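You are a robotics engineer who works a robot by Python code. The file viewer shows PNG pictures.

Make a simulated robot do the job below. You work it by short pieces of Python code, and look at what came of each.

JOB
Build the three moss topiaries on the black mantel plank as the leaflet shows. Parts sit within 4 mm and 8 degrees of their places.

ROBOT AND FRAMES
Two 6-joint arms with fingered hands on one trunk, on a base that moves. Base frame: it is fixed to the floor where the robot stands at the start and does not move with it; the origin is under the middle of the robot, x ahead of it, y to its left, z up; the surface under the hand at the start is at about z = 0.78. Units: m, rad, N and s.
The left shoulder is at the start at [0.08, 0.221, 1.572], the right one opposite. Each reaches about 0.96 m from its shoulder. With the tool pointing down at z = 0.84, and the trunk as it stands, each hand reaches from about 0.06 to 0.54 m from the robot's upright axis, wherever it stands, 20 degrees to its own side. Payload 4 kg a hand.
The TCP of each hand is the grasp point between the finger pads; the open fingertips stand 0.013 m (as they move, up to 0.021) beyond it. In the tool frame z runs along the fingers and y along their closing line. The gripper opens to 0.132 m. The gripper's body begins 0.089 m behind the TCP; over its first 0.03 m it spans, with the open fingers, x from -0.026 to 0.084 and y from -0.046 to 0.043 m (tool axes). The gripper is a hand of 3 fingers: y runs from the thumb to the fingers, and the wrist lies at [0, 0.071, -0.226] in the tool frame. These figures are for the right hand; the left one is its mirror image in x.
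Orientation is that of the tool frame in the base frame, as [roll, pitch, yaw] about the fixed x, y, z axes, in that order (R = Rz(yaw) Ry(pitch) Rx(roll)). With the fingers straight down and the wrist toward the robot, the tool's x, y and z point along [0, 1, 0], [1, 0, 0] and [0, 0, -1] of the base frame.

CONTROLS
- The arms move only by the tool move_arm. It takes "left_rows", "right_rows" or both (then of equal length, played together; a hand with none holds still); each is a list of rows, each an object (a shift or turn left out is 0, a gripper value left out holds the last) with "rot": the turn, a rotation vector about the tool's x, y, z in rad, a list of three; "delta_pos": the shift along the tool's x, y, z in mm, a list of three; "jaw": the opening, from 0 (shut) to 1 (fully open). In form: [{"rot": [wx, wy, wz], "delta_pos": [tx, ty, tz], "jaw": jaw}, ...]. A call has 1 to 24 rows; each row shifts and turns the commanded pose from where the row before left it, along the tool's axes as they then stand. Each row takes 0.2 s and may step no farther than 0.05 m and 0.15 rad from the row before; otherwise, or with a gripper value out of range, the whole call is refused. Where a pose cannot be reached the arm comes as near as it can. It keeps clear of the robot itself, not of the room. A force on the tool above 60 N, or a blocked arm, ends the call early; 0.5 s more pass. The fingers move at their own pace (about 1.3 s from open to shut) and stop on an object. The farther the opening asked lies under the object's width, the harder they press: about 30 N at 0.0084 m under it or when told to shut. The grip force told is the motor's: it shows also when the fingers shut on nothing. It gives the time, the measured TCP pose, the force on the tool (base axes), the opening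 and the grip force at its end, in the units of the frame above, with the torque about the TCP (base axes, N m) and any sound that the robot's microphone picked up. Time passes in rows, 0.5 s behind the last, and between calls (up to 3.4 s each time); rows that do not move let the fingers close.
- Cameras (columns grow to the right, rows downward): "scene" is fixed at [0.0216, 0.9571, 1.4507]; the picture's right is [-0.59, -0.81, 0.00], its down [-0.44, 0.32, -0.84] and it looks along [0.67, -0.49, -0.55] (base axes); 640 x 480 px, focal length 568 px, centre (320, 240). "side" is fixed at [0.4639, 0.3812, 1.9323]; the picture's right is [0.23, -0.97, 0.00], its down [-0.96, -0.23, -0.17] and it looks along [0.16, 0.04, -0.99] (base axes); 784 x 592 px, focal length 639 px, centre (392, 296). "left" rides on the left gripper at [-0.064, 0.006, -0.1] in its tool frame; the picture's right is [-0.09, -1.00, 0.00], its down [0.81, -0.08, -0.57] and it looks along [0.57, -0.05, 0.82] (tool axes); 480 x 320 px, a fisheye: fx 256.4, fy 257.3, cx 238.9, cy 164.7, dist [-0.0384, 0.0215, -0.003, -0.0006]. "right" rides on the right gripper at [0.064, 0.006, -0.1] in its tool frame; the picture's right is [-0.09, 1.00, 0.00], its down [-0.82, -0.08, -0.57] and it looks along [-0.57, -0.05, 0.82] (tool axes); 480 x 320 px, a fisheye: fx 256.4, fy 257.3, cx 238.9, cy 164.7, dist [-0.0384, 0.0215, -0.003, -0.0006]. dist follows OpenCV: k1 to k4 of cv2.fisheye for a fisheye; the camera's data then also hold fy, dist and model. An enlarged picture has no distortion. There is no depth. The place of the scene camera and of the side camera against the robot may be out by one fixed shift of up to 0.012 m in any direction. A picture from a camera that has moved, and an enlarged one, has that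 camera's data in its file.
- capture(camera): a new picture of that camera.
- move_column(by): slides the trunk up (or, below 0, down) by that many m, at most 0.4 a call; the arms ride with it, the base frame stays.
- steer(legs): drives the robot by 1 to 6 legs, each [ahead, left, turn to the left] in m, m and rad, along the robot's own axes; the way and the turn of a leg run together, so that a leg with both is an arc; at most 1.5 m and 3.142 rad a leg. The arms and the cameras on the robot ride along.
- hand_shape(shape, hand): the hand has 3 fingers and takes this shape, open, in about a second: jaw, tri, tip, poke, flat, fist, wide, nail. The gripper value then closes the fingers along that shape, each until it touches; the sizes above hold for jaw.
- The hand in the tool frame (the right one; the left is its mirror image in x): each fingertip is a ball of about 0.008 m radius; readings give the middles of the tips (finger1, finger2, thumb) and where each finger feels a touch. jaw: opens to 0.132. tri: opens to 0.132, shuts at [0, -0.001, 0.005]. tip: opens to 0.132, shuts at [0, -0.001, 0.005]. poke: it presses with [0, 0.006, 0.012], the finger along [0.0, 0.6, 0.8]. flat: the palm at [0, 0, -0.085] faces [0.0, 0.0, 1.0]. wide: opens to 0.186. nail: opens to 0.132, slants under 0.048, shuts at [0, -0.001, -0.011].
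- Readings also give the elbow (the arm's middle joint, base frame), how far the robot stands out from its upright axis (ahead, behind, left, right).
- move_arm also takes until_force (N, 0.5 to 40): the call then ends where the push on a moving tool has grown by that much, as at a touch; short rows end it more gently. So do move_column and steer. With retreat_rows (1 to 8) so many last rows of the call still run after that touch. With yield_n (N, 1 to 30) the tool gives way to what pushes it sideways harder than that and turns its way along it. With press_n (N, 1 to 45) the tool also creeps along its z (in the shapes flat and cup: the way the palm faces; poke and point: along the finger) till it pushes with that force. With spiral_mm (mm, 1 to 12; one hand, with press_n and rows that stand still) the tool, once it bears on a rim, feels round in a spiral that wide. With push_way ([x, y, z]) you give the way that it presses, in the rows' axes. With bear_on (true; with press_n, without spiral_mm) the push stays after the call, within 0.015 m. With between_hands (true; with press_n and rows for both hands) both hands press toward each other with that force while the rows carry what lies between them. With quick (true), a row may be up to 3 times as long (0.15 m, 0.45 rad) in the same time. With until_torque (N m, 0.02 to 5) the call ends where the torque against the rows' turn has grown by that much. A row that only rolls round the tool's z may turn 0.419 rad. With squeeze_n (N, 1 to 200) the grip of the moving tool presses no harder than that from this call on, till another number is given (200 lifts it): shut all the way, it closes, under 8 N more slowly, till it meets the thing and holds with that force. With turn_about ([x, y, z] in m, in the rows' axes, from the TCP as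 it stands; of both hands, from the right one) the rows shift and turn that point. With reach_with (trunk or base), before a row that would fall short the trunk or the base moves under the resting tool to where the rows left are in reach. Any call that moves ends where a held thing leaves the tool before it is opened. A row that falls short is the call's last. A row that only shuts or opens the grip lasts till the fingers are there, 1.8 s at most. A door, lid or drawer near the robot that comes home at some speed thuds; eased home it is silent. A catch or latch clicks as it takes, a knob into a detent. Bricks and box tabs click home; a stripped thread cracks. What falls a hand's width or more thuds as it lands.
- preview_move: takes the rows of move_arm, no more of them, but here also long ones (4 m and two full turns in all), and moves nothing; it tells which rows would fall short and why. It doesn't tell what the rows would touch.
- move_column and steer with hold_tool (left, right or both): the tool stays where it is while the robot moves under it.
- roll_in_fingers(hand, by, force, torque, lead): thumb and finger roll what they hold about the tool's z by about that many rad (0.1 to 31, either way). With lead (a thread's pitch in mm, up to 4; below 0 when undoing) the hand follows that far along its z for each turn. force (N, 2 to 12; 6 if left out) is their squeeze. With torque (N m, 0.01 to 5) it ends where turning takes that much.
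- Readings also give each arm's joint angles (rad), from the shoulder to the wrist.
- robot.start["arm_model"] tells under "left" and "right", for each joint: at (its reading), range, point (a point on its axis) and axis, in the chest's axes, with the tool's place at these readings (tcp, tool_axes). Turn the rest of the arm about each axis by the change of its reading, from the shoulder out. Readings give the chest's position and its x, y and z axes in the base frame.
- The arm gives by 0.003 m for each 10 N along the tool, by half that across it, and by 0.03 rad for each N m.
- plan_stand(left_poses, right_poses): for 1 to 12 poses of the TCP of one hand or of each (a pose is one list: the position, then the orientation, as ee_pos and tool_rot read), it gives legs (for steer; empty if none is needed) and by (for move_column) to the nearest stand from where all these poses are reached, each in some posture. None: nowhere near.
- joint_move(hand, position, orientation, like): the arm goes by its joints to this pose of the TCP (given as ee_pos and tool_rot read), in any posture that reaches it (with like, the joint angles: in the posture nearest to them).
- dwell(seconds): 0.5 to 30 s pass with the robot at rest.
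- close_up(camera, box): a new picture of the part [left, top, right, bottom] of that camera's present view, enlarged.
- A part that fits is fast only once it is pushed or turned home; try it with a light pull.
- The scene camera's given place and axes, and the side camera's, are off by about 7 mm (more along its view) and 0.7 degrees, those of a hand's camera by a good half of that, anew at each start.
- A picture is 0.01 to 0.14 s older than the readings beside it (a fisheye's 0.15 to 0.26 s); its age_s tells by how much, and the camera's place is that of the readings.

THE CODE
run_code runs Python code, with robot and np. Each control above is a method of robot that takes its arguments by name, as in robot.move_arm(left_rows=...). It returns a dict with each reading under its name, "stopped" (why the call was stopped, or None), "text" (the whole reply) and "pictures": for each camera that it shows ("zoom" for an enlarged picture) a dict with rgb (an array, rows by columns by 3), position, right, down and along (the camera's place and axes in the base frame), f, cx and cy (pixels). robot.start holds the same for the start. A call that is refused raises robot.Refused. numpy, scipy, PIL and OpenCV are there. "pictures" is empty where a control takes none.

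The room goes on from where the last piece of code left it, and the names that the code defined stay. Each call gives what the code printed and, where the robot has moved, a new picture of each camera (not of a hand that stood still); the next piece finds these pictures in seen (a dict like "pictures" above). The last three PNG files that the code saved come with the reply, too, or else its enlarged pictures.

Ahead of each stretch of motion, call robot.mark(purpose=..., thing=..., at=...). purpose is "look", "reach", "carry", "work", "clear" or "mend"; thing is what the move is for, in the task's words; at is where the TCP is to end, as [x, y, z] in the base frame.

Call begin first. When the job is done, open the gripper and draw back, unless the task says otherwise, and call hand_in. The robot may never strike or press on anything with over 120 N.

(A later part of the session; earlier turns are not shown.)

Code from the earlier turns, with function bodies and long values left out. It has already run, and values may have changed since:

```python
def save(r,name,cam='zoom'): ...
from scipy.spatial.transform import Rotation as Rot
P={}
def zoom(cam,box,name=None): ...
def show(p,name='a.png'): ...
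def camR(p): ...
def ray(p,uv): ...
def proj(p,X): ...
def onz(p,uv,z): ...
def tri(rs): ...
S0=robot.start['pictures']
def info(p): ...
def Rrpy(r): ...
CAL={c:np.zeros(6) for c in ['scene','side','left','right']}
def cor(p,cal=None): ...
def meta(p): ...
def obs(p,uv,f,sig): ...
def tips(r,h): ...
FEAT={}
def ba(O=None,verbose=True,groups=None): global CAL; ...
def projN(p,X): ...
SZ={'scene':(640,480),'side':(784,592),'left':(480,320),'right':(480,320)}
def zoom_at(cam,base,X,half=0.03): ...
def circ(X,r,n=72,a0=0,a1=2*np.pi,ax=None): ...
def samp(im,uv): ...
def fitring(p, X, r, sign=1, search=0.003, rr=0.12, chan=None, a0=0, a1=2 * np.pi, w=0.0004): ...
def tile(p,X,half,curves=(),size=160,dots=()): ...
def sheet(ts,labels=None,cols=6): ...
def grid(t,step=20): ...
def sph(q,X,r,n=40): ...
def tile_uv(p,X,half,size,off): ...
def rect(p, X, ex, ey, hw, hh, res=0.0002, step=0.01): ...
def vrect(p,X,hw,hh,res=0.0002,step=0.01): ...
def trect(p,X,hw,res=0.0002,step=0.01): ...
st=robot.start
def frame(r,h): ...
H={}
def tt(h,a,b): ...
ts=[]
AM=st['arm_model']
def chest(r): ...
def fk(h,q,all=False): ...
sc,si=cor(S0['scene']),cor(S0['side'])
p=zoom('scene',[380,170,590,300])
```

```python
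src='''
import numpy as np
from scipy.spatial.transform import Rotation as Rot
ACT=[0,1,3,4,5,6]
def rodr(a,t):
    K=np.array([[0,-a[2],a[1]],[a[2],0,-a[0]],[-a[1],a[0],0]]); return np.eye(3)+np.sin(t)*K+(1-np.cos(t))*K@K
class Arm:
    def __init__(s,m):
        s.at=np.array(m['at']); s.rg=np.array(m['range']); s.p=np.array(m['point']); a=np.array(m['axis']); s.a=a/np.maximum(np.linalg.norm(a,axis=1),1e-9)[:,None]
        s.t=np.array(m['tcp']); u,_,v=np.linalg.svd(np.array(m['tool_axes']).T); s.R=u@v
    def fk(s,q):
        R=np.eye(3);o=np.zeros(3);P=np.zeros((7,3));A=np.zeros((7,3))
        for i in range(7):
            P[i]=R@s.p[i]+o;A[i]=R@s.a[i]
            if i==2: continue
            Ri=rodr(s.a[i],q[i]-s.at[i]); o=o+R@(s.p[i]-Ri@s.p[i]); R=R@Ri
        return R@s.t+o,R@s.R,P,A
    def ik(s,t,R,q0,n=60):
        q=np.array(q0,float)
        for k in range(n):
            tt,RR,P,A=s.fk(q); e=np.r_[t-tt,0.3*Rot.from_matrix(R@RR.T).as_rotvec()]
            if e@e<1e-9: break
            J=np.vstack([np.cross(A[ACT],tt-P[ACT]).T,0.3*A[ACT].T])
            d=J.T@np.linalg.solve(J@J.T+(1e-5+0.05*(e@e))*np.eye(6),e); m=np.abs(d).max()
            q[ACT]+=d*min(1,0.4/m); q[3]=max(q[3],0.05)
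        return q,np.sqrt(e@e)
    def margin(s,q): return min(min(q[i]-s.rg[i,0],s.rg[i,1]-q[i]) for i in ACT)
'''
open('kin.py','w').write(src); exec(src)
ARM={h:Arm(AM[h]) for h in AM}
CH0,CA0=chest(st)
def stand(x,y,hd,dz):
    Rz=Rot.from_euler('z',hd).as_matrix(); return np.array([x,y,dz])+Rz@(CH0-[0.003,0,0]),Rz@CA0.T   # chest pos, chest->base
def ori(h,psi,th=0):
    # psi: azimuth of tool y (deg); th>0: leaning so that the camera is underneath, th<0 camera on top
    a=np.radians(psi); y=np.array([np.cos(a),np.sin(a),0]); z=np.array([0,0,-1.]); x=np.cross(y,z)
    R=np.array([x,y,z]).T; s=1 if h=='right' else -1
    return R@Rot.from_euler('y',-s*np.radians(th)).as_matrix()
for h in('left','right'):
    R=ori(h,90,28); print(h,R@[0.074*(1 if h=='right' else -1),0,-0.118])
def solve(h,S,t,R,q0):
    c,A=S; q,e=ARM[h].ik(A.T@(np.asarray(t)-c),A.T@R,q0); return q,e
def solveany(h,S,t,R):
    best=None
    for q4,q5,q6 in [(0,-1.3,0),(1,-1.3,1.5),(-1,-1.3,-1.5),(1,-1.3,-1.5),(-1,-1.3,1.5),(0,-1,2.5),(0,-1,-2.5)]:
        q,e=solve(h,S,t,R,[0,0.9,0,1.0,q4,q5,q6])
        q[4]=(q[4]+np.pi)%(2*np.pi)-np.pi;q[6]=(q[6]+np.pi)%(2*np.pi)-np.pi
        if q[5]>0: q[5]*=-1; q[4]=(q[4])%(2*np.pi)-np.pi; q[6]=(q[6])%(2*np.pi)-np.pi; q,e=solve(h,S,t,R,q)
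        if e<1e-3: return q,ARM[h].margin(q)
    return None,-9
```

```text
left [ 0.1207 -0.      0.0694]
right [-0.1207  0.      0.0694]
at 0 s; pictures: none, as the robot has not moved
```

```python
ZM=0.7877
pp=P['pegs']
def rpt(j,i): return np.array([0.71+0.2-i*0.0005,0.07+0.2-j*0.0005,0.798])
PEG=[]
rc=cor(S0['right'])
for (j,i),b in [((347,146),(431,2)),((443,141),(431,33)),((563,656),(254,104)),((661,651),None),((154,155),None)]:
    uv=proj(cor(pp),rpt(j,i)); 
    X=onz(cor(pp),uv,0.7995); PEG.append(X); print(X, tri([ray(cor(pp),uv),ray(rc,b)]) if b else '')
for b in [(250,68),(254,104),(430,65),(426,96),(421,125),(431,33)]: print(b,onz(rc,b,0.7995))
for b in [(648,249),(673,253),(616,386)]: print(b,onz(si,b,0.7995))
# rack and leaflet
print('rack',tri([ray(cor(P['rack2']),(61,296)),ray(cor(P['rack']),proj(cor(P['rack']),[0.83+0.13-381*0.0003,0.58+0.13-114*0.0003,0.82]))]))
print('leaflet',onz(sc,(62,328),0.781),onz(si,(194,106),0.781),onz(si,(412,143),0.781), tri([ray(sc,(211,112)),ray(si,(438,-25))]))
print('printer',onz(si,(470,165),0.781),tri([ray(sc,(311,172)),ray(si,(549,102))]))
```

```text
[0.8352 0.0985 0.7995] (array([0.8014, 0.1358, 0.8287]), [np.float64(0.0012295537960987546), np.float64(0.0012295537960991926)])
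[0.8377 0.0506 0.7995] (array([0.7986, 0.0966, 0.8339]), [np.float64(0.002044343039651726), np.float64(0.0020443430396515474)])
[ 0.5807 -0.0093  0.7995] (array([ 0.5815, -0.0086,  0.7994]), [np.float64(0.0010522448082266526), np.float64(0.0010522448082268766)])
[ 0.5832 -0.0582  0.7995] 
[0.8307 0.1947 0.7995] 
(250, 68) [0.5807 0.0383 0.7995]
(254, 104) [ 0.5823 -0.0078  0.7995]
(430, 65) [0.8363 0.0491 0.7995]
(426, 96) [0.8387 0.0015 0.7995]
(421, 125) [ 0.8417 -0.0466  0.7995]
(431, 33) [0.8313 0.0953 0.7995]
(648, 249) [0.8424 0.0005 0.7995]
(673, 253) [ 0.8457 -0.0447  0.7995]
(616, 386) [0.5865 0.0129 0.7995]
rack (array([0.8428, 0.6735, 0.8281]), [np.float64(0.0001879236964153779), np.float64(0.0001879236964151759)])
leaflet [0.9278 0.8856 0.781 ] [0.9223 0.8871 0.781 ] [0.9473 0.4639 0.781 ] (array([1.1107, 0.4675, 1.0402]), [np.float64(0.003265753341462424), np.float64(0.0032657533414622696)])
printer [0.9303 0.3477 0.781 ] (array([1.0547, 0.2405, 0.8517]), [np.float64(0.004355428316541093), np.float64(0.004355428316540823)])
at 0 s; pictures: none, as the robot has not moved
```

```python
PEG=[(0.8307,0.1947),(0.833,0.1465),(0.835,0.0975),(0.8375,0.0497),(0.840,0.0012),(0.843,-0.046),(0.579,0.0385),(0.5815,-0.0088),(0.5835,-0.0575)]
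KIND={'urn':('cyl',0.028,0.060),'big':('sph',0.030,0.054),'med':('sph',0.024,0.042),'sma':('sph',0.019,0.030),'fin':('cyl',0.0105,0.031)}
def shape(n):
    if n[:4]=='slvL': return ('cyl',0.0095,0.0354)
    if n[:3]=='slv': return ('cyl',0.0095,0.0182)
    if n[0]=='d': return ('cyl',0.005,{'dS':0.14,'dM':0.2,'dL':0.248}[n])
    return KIND[n[:3]]
PARTS=['urnA','urnB','urnC','dS','dM','dL','slvL1','slvL2','slvL3','bigA','bigB','bigC','slvA','slvB','slvC','medA','medB','small','finA','finB','finC']
def world0():
    W={}
    for n in PARTS:
        W[n]=np.r_[FEAT[n][:2],FEAT[n][2]-shape(n)[2]]
    return W
BOX=[('mat',[0.697,0.295,ZM-0.003],[0.19,0.39,0.003],0.053),('table',[0.80,0.3,0.39],[0.315,1.0,0.391],0.053),('plank',[0.5962,0.3092,0.7985],[0.05,0.18,0.011],0.053),('rack',[0.822,0.592,0.808],[0.025,0.08,0.02],0.053),('printer',[0.995,0.28,0.82],[0.06,0.06,0.04],0.053),('leaflet',[1.04,0.68,0.92],[0.10,0.23,0.15],0.053),('wall',[1.25,0.3,1.2],[0.1,2,1.2],0.053)]
def sdf(Pn,W,skip=()):
    out={}
    for n,b in W.items():
        if n in skip: continue
        k,r,hh=shape(n); d=Pn-b
        if k=='sph': out[n]=np.linalg.norm(d-[0,0,hh/2],axis=1)-r
        else:
            a=np.hypot(d[:,0],d[:,1])-r; c=np.abs(d[:,2]-hh/2)-hh/2
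            out[n]=np.hypot(np.maximum(a,0),np.maximum(c,0))+np.minimum(np.maximum(a,c),0)
    for i,g in enumerate(PEG):
        d=Pn-[g[0],g[1],ZM]; a=np.hypot(d[:,0],d[:,1])-0.0047; c=d[:,2]-0.012
        out['peg%d'%i]=np.hypot(np.maximum(a,0),np.maximum(c,0))+np.minimum(np.maximum(a,c),0)
    for n,c,hs,a in BOX:
        if n in skip: continue
        d=np.abs((Pn-c)@rodr(np.array([0,0,1.]),a))-hs
        out[n]=np.linalg.norm(np.maximum(d,0),axis=1)+np.minimum(d.max(1),0)
    return out
def seg(a,b,r0,r1,n): 
    s=np.linspace(0,1,n)[:,None]; return np.hstack([np.array(a)*(1-s)+np.array(b)*s,r0*(1-s)+r1*s])
def hand_sph(h,w):
    d=w/2+0.0085; L=[]
    for x,s in((0.012,1),(-0.012,1),(0,-1)):
        k=0.033+0.42*d; m=0.0135+0.9*d-0.004*d/0.075
        L+=[seg([x,s*d,0.005],[x,s*m,-0.016],0.0085,0.0095,4),seg([x,s*m,-0.016],[x,s*k,-0.05],0.0095,0.012,5),seg([x,s*k,-0.05],[x,s*0.03,-0.09],0.012,0.011,5)]
    L+=[seg([0,-0.018,-0.118],[0,0.018,-0.118],0.032,0.032,3),seg([0,0,-0.14],[0,0.045,-0.195],0.042,0.042,4),seg([0.02,0,-0.12],[0.074,0.006,-0.118],0.01,0.01,5),[[0.075,0.006,-0.118,0.021]],seg([-0.034,0,-0.112],[-0.034,0,-0.132],0.011,0.011,3),[[0,-0.03,-0.145,0.025]]]
    S=np.vstack(L)
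    if h=='left': S[:,0]*=-1
    return S
def robot_sph(h,S,q,t,R,w):
    c,A=S; _,_,Pj,Ax=ARM[h].fk(q); Pj=Pj@A.T+c; Ax=Ax@A.T
    Hs=hand_sph(h,w); Hs[:,:3]=Hs[:,:3]@R.T+t
    return np.vstack([Hs,seg(Pj[5]-0.03*Ax[5],Pj[5]+0.03*Ax[5],0.056,0.056,3),seg(Pj[5],Pj[3],0.052,0.065,9),seg(Pj[3],Pj[1],0.08,0.08,6)])
def clear(h,S,q,t,R,w,W,skip=()):
    Sp=robot_sph(h,S,q,t,R,w); o=sdf(Sp[:,:3],W,skip)
    return min(((v-Sp[:,3]).min(),k) for k,v in o.items())
ZU=0.8012+0.060
HOLE={i:FEAT['hole%d'%i][:2].copy() for i in(1,2,3)}
# name, hand, hole, seat z (bottom), grip height over bottom, tilt, opening
def mkplan():
  return [('urnC','right',3,0.8012,0.0565,0,0.075),('urnB','left',2,0.8012,0.0565,0,0.075),('urnA','left',1,0.8012,0.0565,0,0.075),
('dM','left',3,ZU-0.04,0.12,-90,0.035),('dL','left',2,ZU-0.04,0.12,-90,0.035),('dS','left',1,ZU-0.04,0.12,-90,0.035),
('slvL1','left',1,ZU,0.026,0,0.04),('slvL2','right',2,ZU,0.022,29,0.04),('slvL3','right',3,ZU,0.022,29,0.04),
('bigA','left',1,ZU+.0354,0.027,0,0.08),('bigB','right',2,ZU+.0354,0.027,29,0.08),('bigC','right',3,ZU+.0354,0.027,29,0.08),
('slvC','left',3,ZU+.0894,0.012,0,0.04),('slvB','left',2,ZU+.0894+.025,0.012,0,0.04),
('medB','right',3,ZU+.1076,0.021,0,0.07),('medA','left',2,ZU+.1076,0.021,0,0.07),
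('slvA','left',2,ZU+.1496,0.012,0,0.04),('small','right',2,ZU+.1678,0.015,0,0.06),
('finA','left',1,ZU+.0894,0.011,0,0.04),('finB','right',2,ZU+.1978,0.011,0,0.04),('finC','right',3,ZU+.1496,0.011,0,0.04)]
def survey(S,psis=range(-180,180,20),plan=None):
    W=world0(); print(' '*14+''.join('%4d'%p for p in psis))
    for n,h,ho,zs,gh,th,w in plan or mkplan():
        for kind in('pick','put'):
            s=''
            for psi in psis:
                R=ori(h,psi,th); ok=1; cl=9
                b=W[n] if kind=='pick' else np.r_[HOLE[ho],zs]
                top=0.06 if (kind=='pick' or n[0] in 'ud') else max(0.02,W[['dS','dL','dM'][ho-1]][2]+shape(['dS','dL','dM'][ho-1])[2]+0.02-zs)
                q=None
                for dz in(0,top):
                    t=b+[0,0,gh+dz]-R@[0,0,0.005]
                    if q is None: q,m=solveany(h,S,t,R)
                    else:
                        q,e=solve(h,S,t,R,q); m=min(m,ARM[h].margin(q)) if e<1e-3 else -9
                    if q is None or m<0.02: ok=0;break
                    cl=min(cl,clear(h,S,q,t,R,w if dz==0 or kind=='pick' else 0.02,W,skip=(n,'mat'))[0])
                s+=('   .' if m==-9 else '   L') if not ok else '%4d'%min(99,cl*1000)
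            print('%-5s %s %-4s  '%(n,h[0],kind)+s)
        W[n]=np.r_[HOLE[ho],zs]
S=stand(0.13,0.30,0.053,-0.25); survey(S)
```

```text
-180-160-140-120-100 -80 -60 -40 -20   0  20  40  60  80 100 120 140 160
urnC  r pick    15   L  19  31  28  25   L   L   L   L   L   L   L   L   L  28  21  14
urnC  r put     39   L  39  39  39   L   L   L   L   L   L   L   L   L   L   L  39  39
urnB  l pick     L   3  17   8   7   6   .   .   .   .   .   .   L -23 -27 -12   8  -3
urnB  l put     39  39  39   L   L   L   L   L   L   L   L   L   L  36  34  39  39   L
urnA  l pick    -9   L   8  15  17  -2   L   L   L   L   L   L   L   L  15  12   7   1
urnA  l put     39  39  39   L   L   L   L   L   L   L   L   L   L   L  34  39  39   L
dM    l pick     L   .   .   .   .   .   .   .   .   .   .   L -10   1   2  -9   L   L
dM    l put      .   .   .   .   .   .   .   .   L   L  -5  16  59  59  59   L   L   L
dL    l pick     L   .   .   .   .   .   .   .   .   .   .   .  -9   2   5  15   L   L
dL    l put      L   .   .   .   .   .   .   L   L   L  32  54  59  59  59   L   L   L
dS    l pick     L   .   .   .   .   .   .   .   .   .   .   .  51  50  33   0   L   L
dS    l put      L   L   L   .   .   .   .   L   L   L   L  58  59  59  59   L   L   L
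slvL1 l pick   -45 -26 -24 -15   L   L   L   L   L   L   L   L  11  13   8 -11 -28   L
slvL1 l put      L  15   L   L   L   L   L   L   L   L   L   L   L   L   L   L  14   L
slvL2 r pick     L   3  11  14   L   L   .   .   L   L   L   L   L -42 -31   2  14   7
slvL2 r put      L   L   L   L   L   L   L   L   L   L   L   L   L   L   L   L   L   L
slvL3 r pick     6   1   L   L   L   L   L   L   L   L   L   L   2  -3  -3   5   7   L
slvL3 r put      7   L   L   L   L   L   L   L   L   L   L   L   L   L   L   L   L   7
bigA  l pick     4  -5  -7   0   L   L   L   L   L   L   L   L   L  25  25  20   9   L
bigA  l put      L  34   L   L   L   L   L   L   L   L   L   L   L   L   L   L  34   L
bigB  r pick     L   7  12  19   .   .   .   .   .   .   L   L   L -16 -38 -39  -2  13
bigB  r put      L   L   L   L   L   L   L   L   L   L   L   L   L   L   L   L   L   L
bigC  r pick     L  19  19   L   L   L   L   L   L   L   L   L   L -19  19  19  19  19
bigC  r put     19   L   L   L   L   L   L   L   L   L   L   L   L   L   L   L   L  19
slvC  l pick     L  -2 -10 -12   L   L   L   L   L   L   L   L   L   L -11 -10  -4   4
slvC  l put      9   L   L   L   L   L   L   L   L   L   L   L   L   L   9   9   L   9
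slvB  l pick     7   L  10  10  10   L   L   L   L   L   L   L   L   L   L  10  10   9
slvB  l put      L   L   L   L   L   L   L   L   L   L   L   L   L   L   L   L   L   L
medB  r pick     L  19  16   6   L   L   L   L   L   L   L   L   L   L   L   0   9  19
medB  r put      L   L   L   L   L   L   L   L   L   L   L   L   L   L   L   L   L   L
medA  l pick     8  17  18  18  18   L   L   L   L   L   L   L   L   L   L  16   1  -3
medA  l put      L   L   L   L   L   L   L   L   L   L   L   L   L   L   L   L   L   L
slvA  l pick    10   L   0  -2  -1   0   L   L   L   L   L   L   L   L   L  10  10  10
slvA  l put      L   L   L   L   L   L   L   L   L   L   L   L   L   L   L   L   L   L
small r pick   -15   L -36 -32 -13  13   .   .   .   .   .   .   .   .   . -15 -17 -11
small r put      L   L   L   L   L   L   L   L   L   L   L   L   L   L   L   L   L   L
finA  l pick     L   9   9   9   9   L   L   L   L   L   L   L   L   L   9   9   9   9
finA  l put      9   9   L   L   L   L   L   L   L   L   L   L   L   L   L   9   9   L
finB  r pick     L   9   2  -6  -9  -6   L   .   .   .   .   .  -6  -4  -8  -8   0   8
finB  r put      L   L   L   L   L   L   L   L   L   L   L   L   L   L   L   L   L   L
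finC  r pick     6   9   0  -7  -2  -4   .   .   .   .   .   .  -2  -8  -5  -4  -9  -1
finC  r put      L   L   L   L   L   L   L   L   L   L   L   L   L   L   L   L   L   L
at 0 s; pictures: none, as the robot has not moved
```

```python
def survey(S,psis=range(-180,180,20),plan=None,only=None):
    W=world0(); print(' '*14+''.join('%4d'%p for p in psis))
    for n,h,ho,zs,gh,th,w in plan or mkplan():
        for kind in('pick','put'):
            if only and n not in only: continue
            s=''
            for psi in psis:
                R=ori(h,psi,th); ok=1; cl=9
                b=W[n] if kind=='pick' else np.r_[HOLE[ho],zs]
                top=0.06 if (kind=='pick' or n[0] in 'ud') else max(0.02,W[['dS','dL','dM'][ho-1]][2]+shape(['dS','dL','dM'][ho-1])[2]+0.015-zs)
                q=None
                for dz in(0,top):
                    t=b+[0,0,gh+dz]-R@[0,0,0.005]
                    if q is None: q,m=solveany(h,S,t,R)
                    else:
                        q,e=solve(h,S,t,R,q); m=min(m,ARM[h].margin(q)) if e<1e-3 else -9
                    if q is None or m<0.02: ok=0;break
                    cl=min(cl,clear(h,S,q,t,R,w if dz==0 or kind=='pick' else 0.02,W,skip=(n,'mat'))[0])
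                if not ok and m>-9: j=min(ACT,key=lambda i:min(q[i]-ARM[h].rg[i,0],ARM[h].rg[i,1]-q[i]))
                s+=('   .' if m==-9 else '  J%d'%(j+1)) if not ok else '%4d'%min(99,cl*1000)
            print('%-5s %s %-4s  '%(n,h[0],kind)+s)
        W[n]=np.r_[HOLE[ho],zs]
S=stand(0.13,0.30,0.053,-0.13); survey(S,list(range(60,301,10)))
```

```text
60  70  80  90 100 110 120 130 140 150 160 170 180 190 200 210 220 230 240 250 260 270 280 290 300
urnC  r pick     .  J6  35  30  27  26  28  27  21  16  14  13  15  13  J7  15  19  25  31  32  28  25  25  27  25
urnC  r put     J6  J6  J6  J6  J6  39  39  39  39  39  39  39  39  J7  J7  39  39  39  39  39  39  39  39  39  J6
urnB  l pick     .   .   .   . -23 -16  -7   2   8   9  -3  J7  J7  -9   3  15  17  11   8   8   .   .   .   .   .
urnB  l put     39  39  36  34  34  37  39  39  39  J7  39  39  39  39  39  39  39  39  37  33  J6  J6  J6  J6  J6
urnA  l pick     .   9  10  11  15  17  12   8   7   7   1  -6  -9  J7   6   7   8  11  15  21  20  10   0 -10 -18
urnA  l put     J6  J6  36  34  34  37  39  39  39  39  J7  J7  39  39  39  39  39  39  37  33  32  J6  J6  J6  J6
dM    l pick     .  -3   1   3  10   7  J5  -7 -20  -8   .   .   .   .   .   .   .   .   .   .   .   .   .   .   .
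dM    l put     59  59  J5  59  J7  J7  J7  59  59   .   .   .   .   .   .   .   .   .   .   .   .   .   .   .   .
dL    l pick     .  -3   2   7   7  13  13  J5  -4 -13   .   .   .   .   .   .   .   .   .   .   .   .   .   .   .
dL    l put     59  59  59  J5  59  J7  J7  J7  J7  J7  -5   .   .   .   .   .   .   .   .   .   .   .   .   .   .
dS    l pick     .   .  54  53  28  10  15  J5  22  10  10   .   .   .   .   .   .   .   .   .   .   .   .   .   .
dS    l put     59  59  59  59  59  56  46  J7  J7  J7  J7  J7  J7 -31   .   .   .   .   .   .   .   .   .   .   .
slvL1 l pick    12  15  13  10   8   3  -6 -18 -27  J7  J7 -49 -45 -36 -26 -21 -25 -24 -18 -17 -18 -13  -1   .   .
slvL1 l put     J6  J6  J6  15  15  14  14  14  14  14  J7  J7  14  14  15  14  15  14   5  J6  J6  J6  J6  J6  J6
slvL2 r pick   -44 -39 -43 -36 -33 -16   3  14  14  14   7  J7   0   1   3   8  11  12   .   .   .   .   .   .   .
slvL2 r put     J6  J6  J6  J6  J6  J6   7   7   7   7   7   7 -12 -15  J7  J7  J7  J7  J7   7  J6  J6  J6  J6  J6
slvL3 r pick     2   0  -3  -4  -3   0   5   7  J7  J7  11   9   6   3   1   0   0   0   2  J6  J6  J6  J6  J6  J6
slvL3 r put     J6  J6  J6  J6   7   7   7   7   7   7   7   7  J7  J7  J7  J7   7   7   7  J6  J6  J6  J6  J6  J6
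bigA  l pick    25  25  25  25  25  25  20  14   9   6  J7  J7   4   1  -6 -10 -10  -5   0  -1  -3   0   6  J6  J6
bigA  l put     J6  J6  J6  34  34  34  34  34  34  34  J7  J7  34  34  35  34  34  34  28  J6  J6  J6  J6  J6  J6
bigB  r pick     0   2  -7 -20 -33 -35 -38 -22  -2   8  13  J7  J7   7   7   8   .   .   .   .   .   .   .   .   .
bigB  r put     J6  J6  J6  J6  J6  J6  10  10  10  10  10   8 -12 -15  J7  J7  J7  J7  J7  10  J6  J6  J6  J6  J6
bigC  r pick   -48 -35 -14   7  19  19  19  19  19  19  J7  J7  19  19  19  19  19  19  19  19  19  J6   .   .   .
bigC  r put     J6  J6  J6  J6  19  19  19  19  19  19  19  19  J7  J7  J7  J7  19  19  J6  J6  J6  J6  J6  J6  J6
slvC  l pick    J6  J6 -11 -11 -11 -11 -10  -7  -4   0   4   9  J7   2  -2  -7 -10 -11 -12 -13 -12 -11 -11  J6  J6
slvC  l put      9   9   9   9   9   9   9   9  J7  J7   9   9   9   9   9   9   9  J6  J6  J6  J6  J6  J6  J6  J6
slvB  l pick    J6  J6  J6  10  10  10  10  10  10  10   9   7   7  J7  10  10  10  10  10  10  10  10  10  10  J6
slvB  l put     J6  J6  J6  J6   9   9   9   9  J7  J7  J7   9   9   9   9   9  J6  J6  J6  J6  J6  J6  J6  J6  J6
medB  r pick    J6  J6 -24 -14  -3  -1   0   4   9  15  19  19  J7  19  19  19  16  10   6   3   0   0   0  J6  J6
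medB  r put     J6  J6  J6  J6  J6  J6  J6  J6  29  29  29  29  29  J7  J7  29  29  29  29  29  J6  J6  J6  J6  J6
medA  l pick    J6  J6  J6  18  18  18  16   8   1  -3  -3   1   8  J7  17  18  18  18  18  18  18  18  18  13  J6
medA  l put     J6  J6  J6  J6  11  11  11  11  J7  J7  J7  11  11  11  11  J6  J6  J6  J6  J6  J6  J6  J6  J6  J6
slvA  l pick    J6  J6   0   4   9  10  10  10  10  10  10  10  10  J7  10   5   0  -2  -2   1  -1  -3   0   4  10
slvA  l put     J6  J6  J6  J6  11  11  11  11  J7  J7  J7  11  11  11  11  11  J6  J6  J6  J6  J6  J6  J6  J6  J6
small r pick     .   .   .   .   .   .   .   .   .   .   .   .   .   .  J7   .   .   .   .   .   .   .   .   .   .
small r put     J6  J6  J6  J6  J6  J6  J6  J6  J6  J6  24  24  24  24  J7  J7  J7  24  24  24  24  J6  J6  J6  J6
finA  l pick    J6  J6   9   9   9   9   9   9   9   9   9   9  J7  J7   9   9   9   9   9   9   9   9   9   9  J6
finA  l put     J6  J6  J6   9   9   9   9   9   9   9  J7  J7   9   9   9   9   9   9   9  J6  J6  J6  J6  J6  J6
finB  r pick     .   .   .   .   .  -9  -8  -5   0   3   8  J7  J7   9   9   6   2  -2  -6   .   .   .   .   .   .
finB  r put     J6  J6  J6  J6  J6  J6  J6  J6  J6  J6  11  11  11  11  J7  J7  J7  11  11  11  11  J6  J6  J6  J6
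finC  r pick     .   .   .   .   .   0  -4  -8  -9  -5  -1  J7   6   9   9   5   0  -4   .   .   .   .   .   .   .
finC  r put     J6  J6  J6  J6  J6  J6  J6  10  10  10  10  10  10  J7  J7  10  10  10  10  10  10  J6  J6  J6  J6
at 0 s; pictures: none, as the robot has not moved
```

```python
def plan2():
    L=[list(p) for p in mkplan()]
    for p in L:
        if p[0]=='small': p[1]='left'
        if p[0][:3] in('fin','slv'): p[6]=0.032
        if p[0][0]=='d': p[6]=0.028
        if p[0][:3]=='big': p[6]=0.074
        if p[0][:3]=='urn': p[6]=0.068
        if p[0][:3]=='med': p[6]=0.062
        if p[0][:3]=='sma': p[6]=0.052
    return L
for S_ in [(0.14,0.24,0.053,-0.13)]:
    print(S_); survey(stand(*S_),list(range(70,201,5)),plan2())
S=stand(0.14,0.24,0.053,-0.13)
for h,t,R in [('left',[0.76,0.645,0.85],ori('left',99)),('left',[0.59,0.43,0.85],ori('left',93)),('left',[0.825,0.54,0.92],ori('left',93,-90)),('left',[0.6,0.19,0.95],ori('left',93,-90)),('left',[0.6,0.19,0.95],ori('left',75,-90)),('left',[0.6,0.43,0.95],ori('left',75,-90)),('right',[0.757,0.28,0.85],ori('right',101))]:
    print(h,solveany(h,S,t,R))
```

```text
(0.14, 0.24, 0.053, -0.13)
                70  75  80  85  90  95 100 105 110 115 120 125 130 135 140 145 150 155 160 165 170 175 180 185 190 195 200
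urnC  r pick     .   .   .   .   .  32  30  30  30  30  31  29  26  23  21  19  17  15  15  14  14  15  16  16  15  14  J7
urnC  r put     J6  J6  J6  J6  J6  J6  J6  J6  39  39  39  39  39  39  39  39  39  39  39  39  39  39  39  39  39  39  J7
urnB  l pick     .   .   .   .   . -24 -23 -19 -15 -11  -6   0   4   8   9  10   9   3  -3  -9 -16  J7  J7  J7  -9  -3   3
urnB  l put     39  39  38  37  36  36  37  38  39  39  39  39  39  39  39  39  39  J7  J7  J7  39  39  39  39  39  39  39
urnA  l pick     .   .  10  10  11  12  15  18  18  15  13  11   9   8   8   7   7   5   1  -2  -5  -7  -7  -5  -1  J7  J7
urnA  l put     J6  J6  J6  37  36  36  37  38  39  39  39  39  39  39  39  39  39  39  39  39  J7  J7  J7  39  39  39  39
dM    l pick     0   1   4   7   3   4  11  14   8  -8 -15  J5  J5 -11 -17 -17  -8   6   8   .   .   .   .   .   .   .   .
dM    l put     58  58  58  J5  58  58  58  J7  J7  J7  J7  J7  J7  J7  J7  J7  58  58   .   .   .   .   .   .   .   .   .
dL    l pick     .   1   4   7   9  12   6   6  11  17  13  -1  J5  J5   1  -9 -12  -6   3   0   .   .   .   .   .   .   .
dL    l put     58  58  58  58  58  J5  58  58  58  52  J7  J7  J7  J7  J7  J7  J7  J7  J7  J7  J7 -32 -30 -31   .   .   .
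dS    l pick     .   .  56  54  54  42  28  17   9   6  10  21  21  J5  J5  18  13   8  10  14   .   .   .   .   .   .   .
dS    l put     58  58  58  58  58  58  58  58  J5  52  47  43  39  35  J7  J7  J7  J7  J7  J7  J7  J7  J7  J7  J7  J7 -60
slvL1 l pick     3   5   4   3   1   0   0  -1  -1  -6 -10 -15 -20 -25 -29 -34 -38  J7  J7  J7 -47 -45 -41 -37 -32 -27 -22
slvL1 l put     J6  J6  J6  J6  J6  J6  11  11  11  11  10  10  11  10  11  11  10  11  11  10  J7  J7  J7  11  10  10  11
slvL2 r pick   -36 -40 -37 -33 -39 -39 -33 -24 -14  -4   5  14  14  14  14  14  13  10   7   5  J7  J7  J7  J7   3   4   6
slvL2 r put     J6  J6  J6  J6  J6  J6  J6  J6  J6  J6  J6   7   7   7   7   7   7   7   7   7   7  -2 -12 -20 -15  -9 -11
slvL3 r pick     0  -1  -2  -2  -2  -2   0   0   2   4   6   8   7   7   7   8  J7  J7  J7   7   6   4   3   1   0   0  -1
slvL3 r put     J6  J6  J6  J6  J6  J6  J6   7   7   7   7   7   7   7   7   7   7   7   7   7   7   7   7   7  J7  J7  J7
bigA  l pick    25  25  25  25  25  25  25  25  25  24  21  18  16  13  11  10   8   7   6   6  J7  J7  J7   5   1  -2  -5
bigA  l put     J6  J6  J6  J6  J6  J6  32  32  31  32  31  31  32  32  32  31  31  31  31  32  J7  J7  J7  32  31  32  31
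bigB  r pick    -1  -8 -13 -17 -26 -34 -38 -38 -35 -37 -34 -26 -17  -7  -1   6   9  11  13  16  13  11  J7  J7  J7   6   6
bigB  r put     J6  J6  J6  J6  J6  J6  J6  J6  J6  J6  J6  10  10  10  10  10  10  10  10  10   8  -2 -12 -20 -15  -5   4
bigC  r pick   -33 -22 -11   0  10  19  19  19  19  19  19  19  19  19  19  19  19  19  19  J7  J7  J7  J7  19  19  19  19
bigC  r put     J6  J6  J6  J6  J6  J6  J6  19  19  19  19  19  19  19  19  19  19  19  19  19  19  19  19  19  J7  J7  J7
slvC  l pick    J6  J6  J6  -9 -10 -10  -9  -9  -8  -8  -7  -5  -4  -3  -2   0   1   3   5   8  10   9   7  J7  J7   0  -2
slvC  l put      7   7   7   7   7   7   7   7   7   7   7   7   7  J7  J7  J7  J7  J7   7   7   7   7   7   7   7   7   7
slvB  l pick    J6  J6  J6  J6  J6  J6  10  10  10  10  10  10  10  10  10  10  10  10  10  10  10  10  10  10  10  10  J7
slvB  l put     J6  J6  J6  J6  J6  J6  J6   9   9   9   9   9   9   9   9   9  J7  J7  J7  J7  J7   9   9   9   9   9   9
medB  r pick    J6  J6  J6  J6 -10  -5   0   0   0   0   0   1   3   5   8  11  14  17  19  19  19  19  19  J7  J7  J7  19
medB  r put     J6  J6  J6  J6  J6  J6  J6  J6  J6  J6  J6  J6  J6  J6  26  25  26  26  26  26  25  26  25  26  25  J7  J7
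medA  l pick    J6  J6  J6  J6  J6  18  18  18  18  18  17  13  10   6   3   1   0   0   0   1   3   6   9  12  16  J7  J7
medA  l put     J6  J6  J6  J6  J6  J6  J6  J6  11  11  11  11  11  11  11  11  J7  J7  J7  J7  J7  11  11  11  11  11  11
slvA  l pick    J6  J6   3   4   6   8  10  10  10  10  10  10  10  10  10  10  10  10  10  10  10  10  10  10  10  J7  J7
slvA  l put     J6  J6  J6  J6  J6  J6  J6   8   8   8   8   8   8   8   8   8  J7  J7  J7  J7  J7   8   8   8   8   8   8
small l pick     .   .   .   .   .   .   .   .   .   .   .   .   .   .   .  13  13  13  13  J7  J7   7   6   7   .   .   .
small l put     J6  J6  J6  J6  J6  J6  J6  20  20  20  20  20  20  20  20  20  J7  J7  J7  J7  J7  20  20  20  20  20  20
finA  l pick    J6  J6   9   9   9   9   9   9   9   9   9   9   9   9   9   9   9   9   9   9   9   9   9   9  J7  J7   9
finA  l put     J6  J6  J6  J6  J6   6   6   6   6   6   6   6   6   6   6   6   6   6   6   6  J7  J7  J7   6   6   6   6
finB  r pick     .   .   .   .   .   .   .  -9  -9  -9  -9  -8  -6  -3  -1   0   2   4   6   8   9  J7  J7  J7   9   9   9
finB  r put     J6  J6  J6  J6  J6  J6  J6  J6  J6  J6  J6  J6  J6  J6  J6  J6  J6  J6   8   8   8   8   8   8   8   8   8
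finC  r pick     .   .   .   .   .  -6  -4  -2  -1  -4  -6  -8  -9  -9  -9  -9  -7  -5  -3   0  J7  J7  J7   7   9   9   9
finC  r put     J6  J6  J6  J6  J6  J6  J6  J6  J6  J6  J6  J6  J6  J6   7   7   7   7   7   7   7   7   7   7   7  J7  J7
left (array([ 0.3785,  0.6976,  0.    ,  0.68  ,  0.6672, -1.5948,  1.2375]), np.float64(0.41235599525075806))
left (array([ 0.0413,  0.0016,  0.    ,  1.706 ,  0.7045, -1.7025,  1.6272]), np.float64(0.30467596148983644))
left (array([ 0.278 ,  0.1914,  0.    ,  1.0045,  1.8131, -1.0229, -0.4433]), np.float64(0.9695411045595319))
left (array([-0.9693, -0.2373,  0.    ,  1.5686, -2.2781, -0.3594, -2.4016]), np.float64(0.5842316272778203))
left (array([-0.7022, -0.3063,  0.    ,  1.6238,  2.2333, -0.3982, -0.7025]), np.float64(0.6290274619905785))
left (array([ 0.3884, -0.3788,  0.    ,  1.6758,  1.6169, -1.4076, -0.2775]), np.float64(0.599491236857904))
right (array([-0.5116,  0.7675,  0.    ,  0.5505, -0.6423, -1.6058, -1.1251]), np.float64(0.40135254008409427))
at 0 s; pictures: none, as the robot has not moved
```

```python
print('foot',onz(sc,(577,424),0.0),onz(sc,(520,475),0.0))
print('edge by right cam',[onz(rc,b,0.781) for b in [(172,2),(200,140),(236,270)]])
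from scipy.spatial.transform import Slerp
from scipy.interpolate import CubicSpline, PchipInterpolator
LAST=robot.start
CMD={h:list(frame(st,h))+[1.0] for h in('left','right')}
def wj(w): return float(np.clip(w/0.132,0,1))
def curS(r=None):
    r=r or LAST; c,A=chest(r); u,_,v=np.linalg.svd(A.T); return c,u@v
def dense(h,wps,start=None):
    # wps: (pos, R or None, jaw or None, blend radius); corners are rounded
    t0,R0,j0=start or CMD[h]
    T=[np.array(t0)];Rs=[R0];J=[j0];B=[0]
    for w in wps:
        T.append(np.array(w[0],float));Rs.append(Rs[-1] if len(w)<2 or w[1] is None else w[1]);J.append(J[-1] if len(w)<3 or w[2] is None else w[2]);B.append(w[3] if len(w)>3 else 0.03)
    T=np.array(T); rot=Rot.from_matrix(np.array(Rs))
    L=np.array([max(np.linalg.norm(T[i+1]-T[i]),0.3*(rot[i].inv()*rot[i+1]).magnitude(),1e-5) for i in range(len(T)-1)])
    s=np.r_[0,np.cumsum(L)]; sl=Slerp(s,rot)
    def lin(u): 
        u=np.clip(u,0,s[-1]); return np.array([np.interp(u,s,T[:,k]) for k in range(3)]),sl(u),np.interp(u,s,J)
    def f(u):
        for i in range(1,len(T)-1):
            b=min(B[i],L[i-1]*0.5 if i>1 else L[i-1]*0.9,L[i]*0.5 if i<len(T)-2 else L[i]*0.9)
            if b>0 and abs(u-s[i])<b:
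                a=(u-s[i]+b)/(2*b); p0,r0,j0=lin(s[i]-b);p1,r1,j1=lin(s[i]);p2,r2,j2=lin(s[i]+b)
                v=(1-a)**2*(r1.inv()*r0).as_rotvec()+a*a*(r1.inv()*r2).as_rotvec()
                return (1-a)**2*p0+2*a*(1-a)*p1+a*a*p2,(r1*Rot.from_rotvec(v)).as_matrix(),lin(u)[2]
        p,r,j=lin(u); return p,r.as_matrix(),j
    return f,s[-1]
def path(h,wps,vmax=0.04,acc=0.012,v0=0.008,v1=0.005,n=None,start=None):
    f,L=dense(h,wps,start)
    u=np.linspace(0,L,400); v=np.minimum(vmax,np.minimum(np.sqrt(v0**2+2*acc*u),np.sqrt(v1**2+2*acc*(L-u))))
    tt=np.r_[0,np.cumsum(np.diff(u)/(0.5*(v[1:]+v[:-1])))]; n=n or max(1,int(np.ceil(tt[-1])))
    return [f(x) for x in np.interp(np.linspace(0,tt[-1],n+1)[1:],tt,u)]
def rows(h,poses,start=None):
    t,R,j=start or CMD[h]; out=[]
    for p,Rn,jn in poses:
        out.append({'delta_pos':[float(x) for x in R.T@(p-t)*1000],'rot':[float(x) for x in Rot.from_matrix(R.T@Rn).as_rotvec()],'jaw':float(np.clip(jn,0,1))}); t,R=p,Rn
    return out
def check(h,poses,W,skip=(),held=None,S=None,q=None,quiet=False):
    S=S or curS(); q=np.array(LAST[h+'_joint angles']) if q is None else q; worst=(9,'',0); mm=(9,0,0); me=0; dq=0; wh=(9,'',0)
    for i,(t,R,j) in enumerate(poses):
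        qn,e=solve(h,S,t,R,q); 
        if i: dq=max(dq,np.abs(qn-q).max())
        q=qn; me=max(me,e); m=ARM[h].margin(q)
        if m<mm[0]: mm=(m,1+min(ACT,key=lambda k:min(q[k]-ARM[h].rg[k,0],ARM[h].rg[k,1]-q[k])),i)
        c,k=clear(h,S,q,t,R,j*0.132,W,skip)
        if c<worst[0]: worst=(c,k,i)
        if held is not None:
            n,off,ax=held; k_,r,hh=shape(n); b=t+R@off; a=R@ax
            Sp=seg(b+a*min(r,hh/2),b+a*max(hh-r,hh/2),r,r,max(2,int(hh/0.008)))
            o=sdf(Sp[:,:3],W,tuple(skip)+(n,)); c,k=min(((v-r).min(),k) for k,v in o.items())
            if c<wh[0]: wh=(c,k,i)
    if not quiet: print('%s n=%d ikerr %.4f margin %.2f(J%d@%d) dq %.2f clear %.0fmm %s@%d'%(h,len(poses),me,*mm,dq,worst[0]*1000,worst[1],worst[2]),('held %.0fmm %s@%d'%(wh[0]*1000,wh[1],wh[2]) if held else ''),'q',np.round(q,2))
    return q
LOG=[]
def report(r,hs):
    s='t=%.1f stopped=%s'%(r['clock'],r['stopped'])
    for h in hs:
        t,R=frame(r,h); s+='\n %s pos %s err %s mm rot %s deg F %s w %.4f gf %.1f'%(h,t,np.round((t-CMD[h][0])*1000,1),np.round(np.degrees(Rot.from_matrix(R@CMD[h][1].T).as_rotvec()),2),r[h+'_ft_force'],r[h+'_grip_width'],r[h+'_grip_force'])
    ex={k:v for k,v in r.items() if k not in robot.start and k!='pictures'}
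    print(s,ex if ex else '')
def go(left=None,right=None,**kw):
    global LAST
    a={}
    for h,ps in(('left',left),('right',right)):
        if ps: a[h+'_rows']=rows(h,ps)
    r=robot.move_arm(**a,**kw); LAST=r; LOG.append({k:v for k,v in r.items() if k!='pictures'})
    for h,ps in(('left',left),('right',right)):
        if ps: CMD[h]=list(ps[-1])
    report(r,[h for h,ps in(('left',left),('right',right)) if ps])
    return r
def sync(h): CMD[h][0],CMD[h][1]=frame(LAST,h)
W=world0()
```

```text
foot [ 0.5201 -0.3873  0.    ] [ 0.5119 -0.0932  0.    ]
edge by right cam [array([0.497 , 0.1297, 0.781 ]), array([ 0.5037, -0.0622,  0.781 ]), array([ 0.5219, -0.4015,  0.781 ])]
at 0 s; pictures: none, as the robot has not moved
```

```python
robot.mark(purpose='reach',thing='urn',at=[0.866,0.463,1.04])
r=robot.steer(legs=[[0.137,0.24,0.0]]); LAST=r; print(r['text'])
```

```text
clock: 2.9
left_ee_pos: [0.8684, 0.4641, 1.0412]
left_tool_rot: [2.643, 0.002, 1.566]
left_ft_force: [-0.3, 0.3, -0.2]
left_torque: [0.0, 0.01, 0.02]
left_grip_width: 0.1318
left_grip_force: 0.0
left_shape: jaw
left_fingertips: [[-0.0118, 0.0739, 0.0054], [0.0116, 0.0734, 0.0045], [0.0008, -0.0751, 0.0038]]
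left_joint angles: [0.0, 0.641, 0.0, 0.986, 0.0, -1.824, 0.0]
left_elbow: [0.472, 0.4619, 1.2948]
right_ee_pos: [0.7032, 0.2851, 0.9968]
right_tool_rot: [-3.14, 0.002, 1.569]
right_ft_force: [0.2, 0.5, -0.4]
right_torque: [0.01, -0.03, -0.01]
right_grip_width: 0.1321
right_grip_force: 0.3
right_shape: jaw
right_fingertips: [[0.0124, 0.0742, 0.0052], [-0.0126, 0.0737, 0.005], [-0.0004, -0.0749, 0.0037]]
right_joint angles: [-0.445, 0.745, 0.0, 0.648, 0.311, -2.021, 0.489]
right_elbow: [0.4756, 0.1428, 1.3218]
trunk travel left (down, up): [-0.824, 0.016]
robot x, y, heading: [0.1375, 0.2427, -0.003]
stands out: [0.807, 0.29, 0.292, 0.316]
chest position: [0.1435, 0.2445, 1.572]
chest axes: [[1.0, -0.0027, -0.0029], [0.0027, 1.0, 0.0001], [0.0029, -0.0001, 1.0]]
at 3 s; pictures: scene, right, left, side
```

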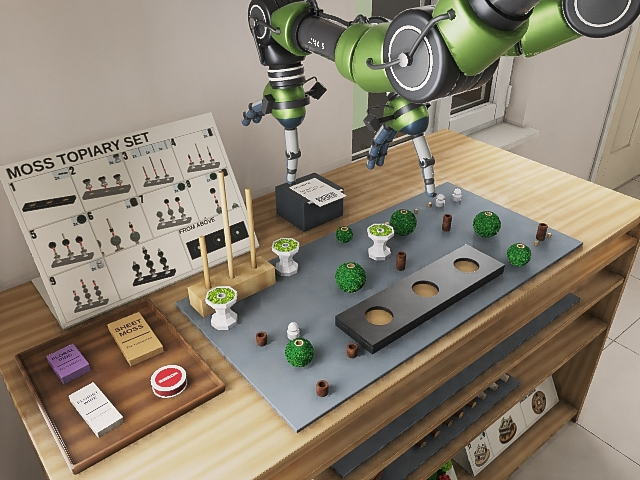

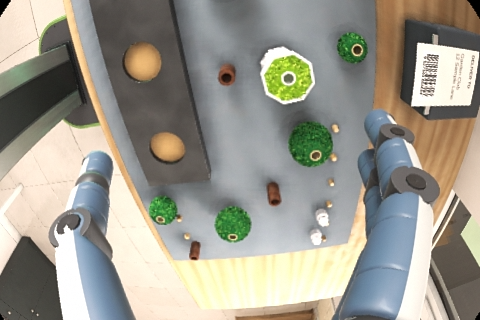

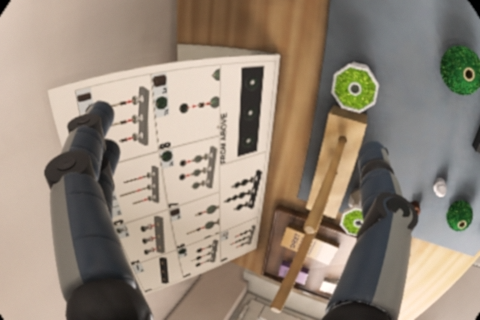

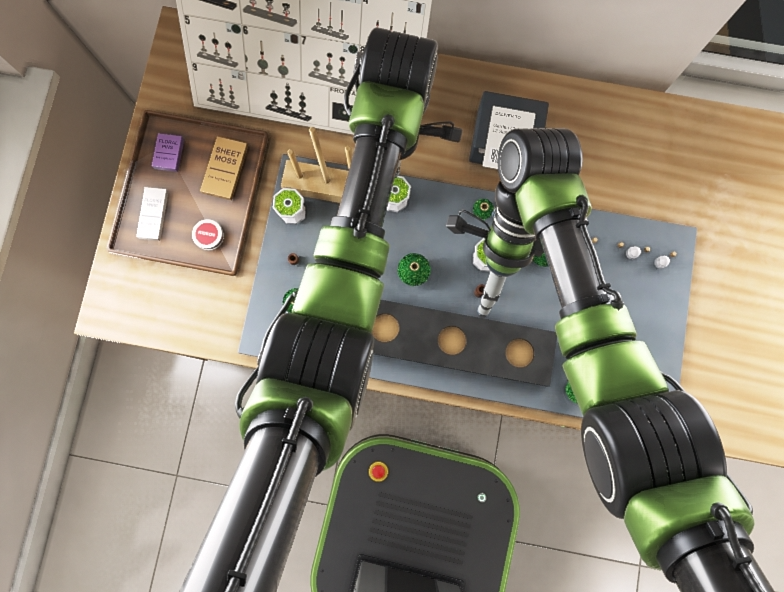

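```python
for h in('left','right'):
    for rr,pc in((st,S0[h]),(LAST,seen[h])):
        t,R=frame(rr,h); print(h,R.T@(pc['position']-t),(camR(pc)@R).ravel())
def ringspec(n):
    if n[:3] in('big','med','sma'): return 0.00715,1,[0.6,0,0.4]
    if n[:3]=='urn': return 0.0075,1,[0,0,1]
    if n[:3]=='slv': return 0.00565,-1,[1,0,0]
def shoot(cam):
    p=robot.capture(camera=cam)['pictures'][cam]; p['cam']=cam; return p
def rings(cam,names,base=None,search=0.002):
    base=base or shoot(cam); b=cor(base); out={}; ts=[];lb=[]
    for n in names:
        X=FEAT[n]; uv=proj(b,X); Wd,Hh=SZ[cam]
        if not(8<uv[0]<Wd-8 and 8<uv[1]<Hh-8): continue
        d=X-b['position']
        if d@b['along']/np.linalg.norm(d)<0.6: continue
        p=zoom_at(cam,base,X,0.02); r0,sg,ch=ringspec(n)
        Xf,rf,s,uv=fitring(p,X,r0,sg,search=search,rr=0.03,chan=ch); out[n]=(p,uv,s,rf,Xf)
        ts.append(tile(p,Xf,0.014,[circ(Xf,rf,40)],dots=[Xf])); lb.append('%s %s %.1f s%.1f'%(n,cam[:2],rf*2000,s))
        print(cam,n,np.round((Xf-X)[:2]*1000,1),'dia %.2f score %.1f'%(rf*2000,s))
    return out,ts,lb
RN=[n for n in PARTS if ringspec(n)]
oR,t1,l1=rings('right',RN); oL,t2,l2=rings('left',RN)
show(sheet(t1+t2,l1+l2,7),'a.png')
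show(zoom('left',[100,50,290,240]),'b.png')
```

```text
left [-0.0662  0.0048 -0.0993] [-0.0914 -0.9958 -0.0005  0.8144 -0.0745 -0.5757  0.5731 -0.053   0.8178]
left [-0.0655  0.0041 -0.0984] [-0.0914 -0.9958 -0.0001  0.8129 -0.0745 -0.5775  0.575  -0.0529  0.8164]
right [ 0.0647  0.0071 -0.1006] [-0.0917  0.9958 -0.0013 -0.8147 -0.0758 -0.575  -0.5727 -0.0517  0.8181]
right [ 0.0642  0.0073 -0.1004] [-0.0931  0.9957  0.0004 -0.8147 -0.076  -0.5749 -0.5724 -0.0539  0.8182]
right urnC [-2.7 -3.2] dia 15.12 score 12.9
right slvL1 [-3.1 -3. ] dia 11.25 score 7.0
right slvL2 [-2.9 -3.9] dia 11.30 score 7.0
right slvL3 [-3.8 -4.3] dia 11.29 score 6.8
right bigB [-2.7 -3.7] dia 14.41 score 11.2
right bigC [ 2.  -2.1] dia 13.97 score 0.5
right medB [2.3 2.4] dia 12.80 score 0.5
right small [-2.4 -3.2] dia 14.37 score 11.0
left urnA [-1.3 -1.3] dia 14.74 score 7.7
left urnB [-1.3 -2. ] dia 14.94 score 11.6
left slvA [-1.7 -1.8] dia 10.62 score 3.6
left medA [-1.5 -1.5] dia 14.36 score 9.3
at 3 s; pictures: a.png, b.png
```

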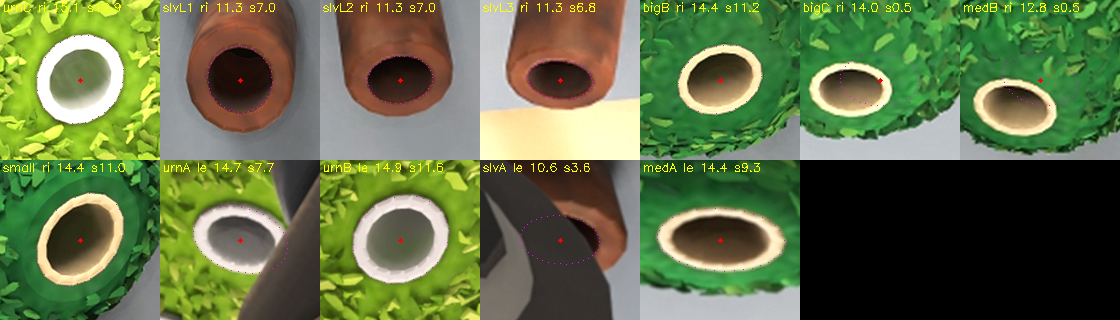

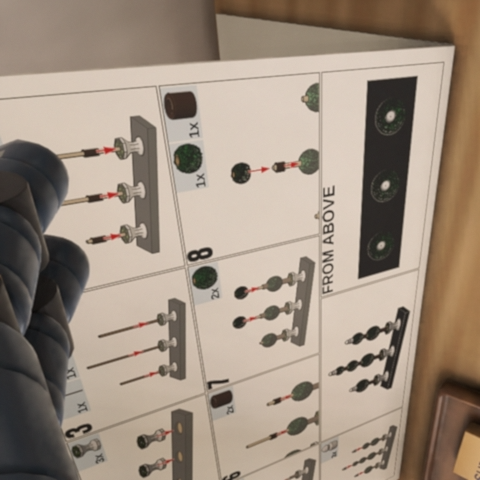

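```python
oR,t1,l1=rings('right',RN,search=0.005)
def tipsheet(r,hs,cams,name='b.png'):
    ts=[];lb=[];Z={}
    for h in hs:
        for c in cams:
            cc=h if c=='own' else c; base=shoot(cc)
            for i,t in enumerate(tips(r,h)):
                p=zoom_at(cc,base,t,0.02); Z[h,i,cc]=(p,t,dict(CAL))
                ts.append(tile(p,t,0.02,[sph(cor(p),t,0.0085)],200,dots=[t])); lb.append('%s%d %s'%(h,i,cc))
    show(sheet(ts,lb,6),name); return Z
TZ=tipsheet(LAST,['left','right'],['scene','side','own'])
show(sheet(t1,l1,8),'a.png')
```

```text
right urnC [-2.7 -3.2] dia 15.10 score 12.9
right slvL1 [-3.1 -3. ] dia 11.27 score 6.8
right slvL2 [-3.  -3.9] dia 11.31 score 7.2
right slvL3 [-3.8 -4.3] dia 11.29 score 6.5
right bigB [-2.7 -3.7] dia 14.41 score 11.1
right bigC [-3.3 -4.3] dia 14.46 score 10.2
right medB [-3.9 -4.1] dia 14.51 score 10.4
right small [-2.4 -3.1] dia 14.37 score 11.0
at 3 s; pictures: b.png, a.png
```

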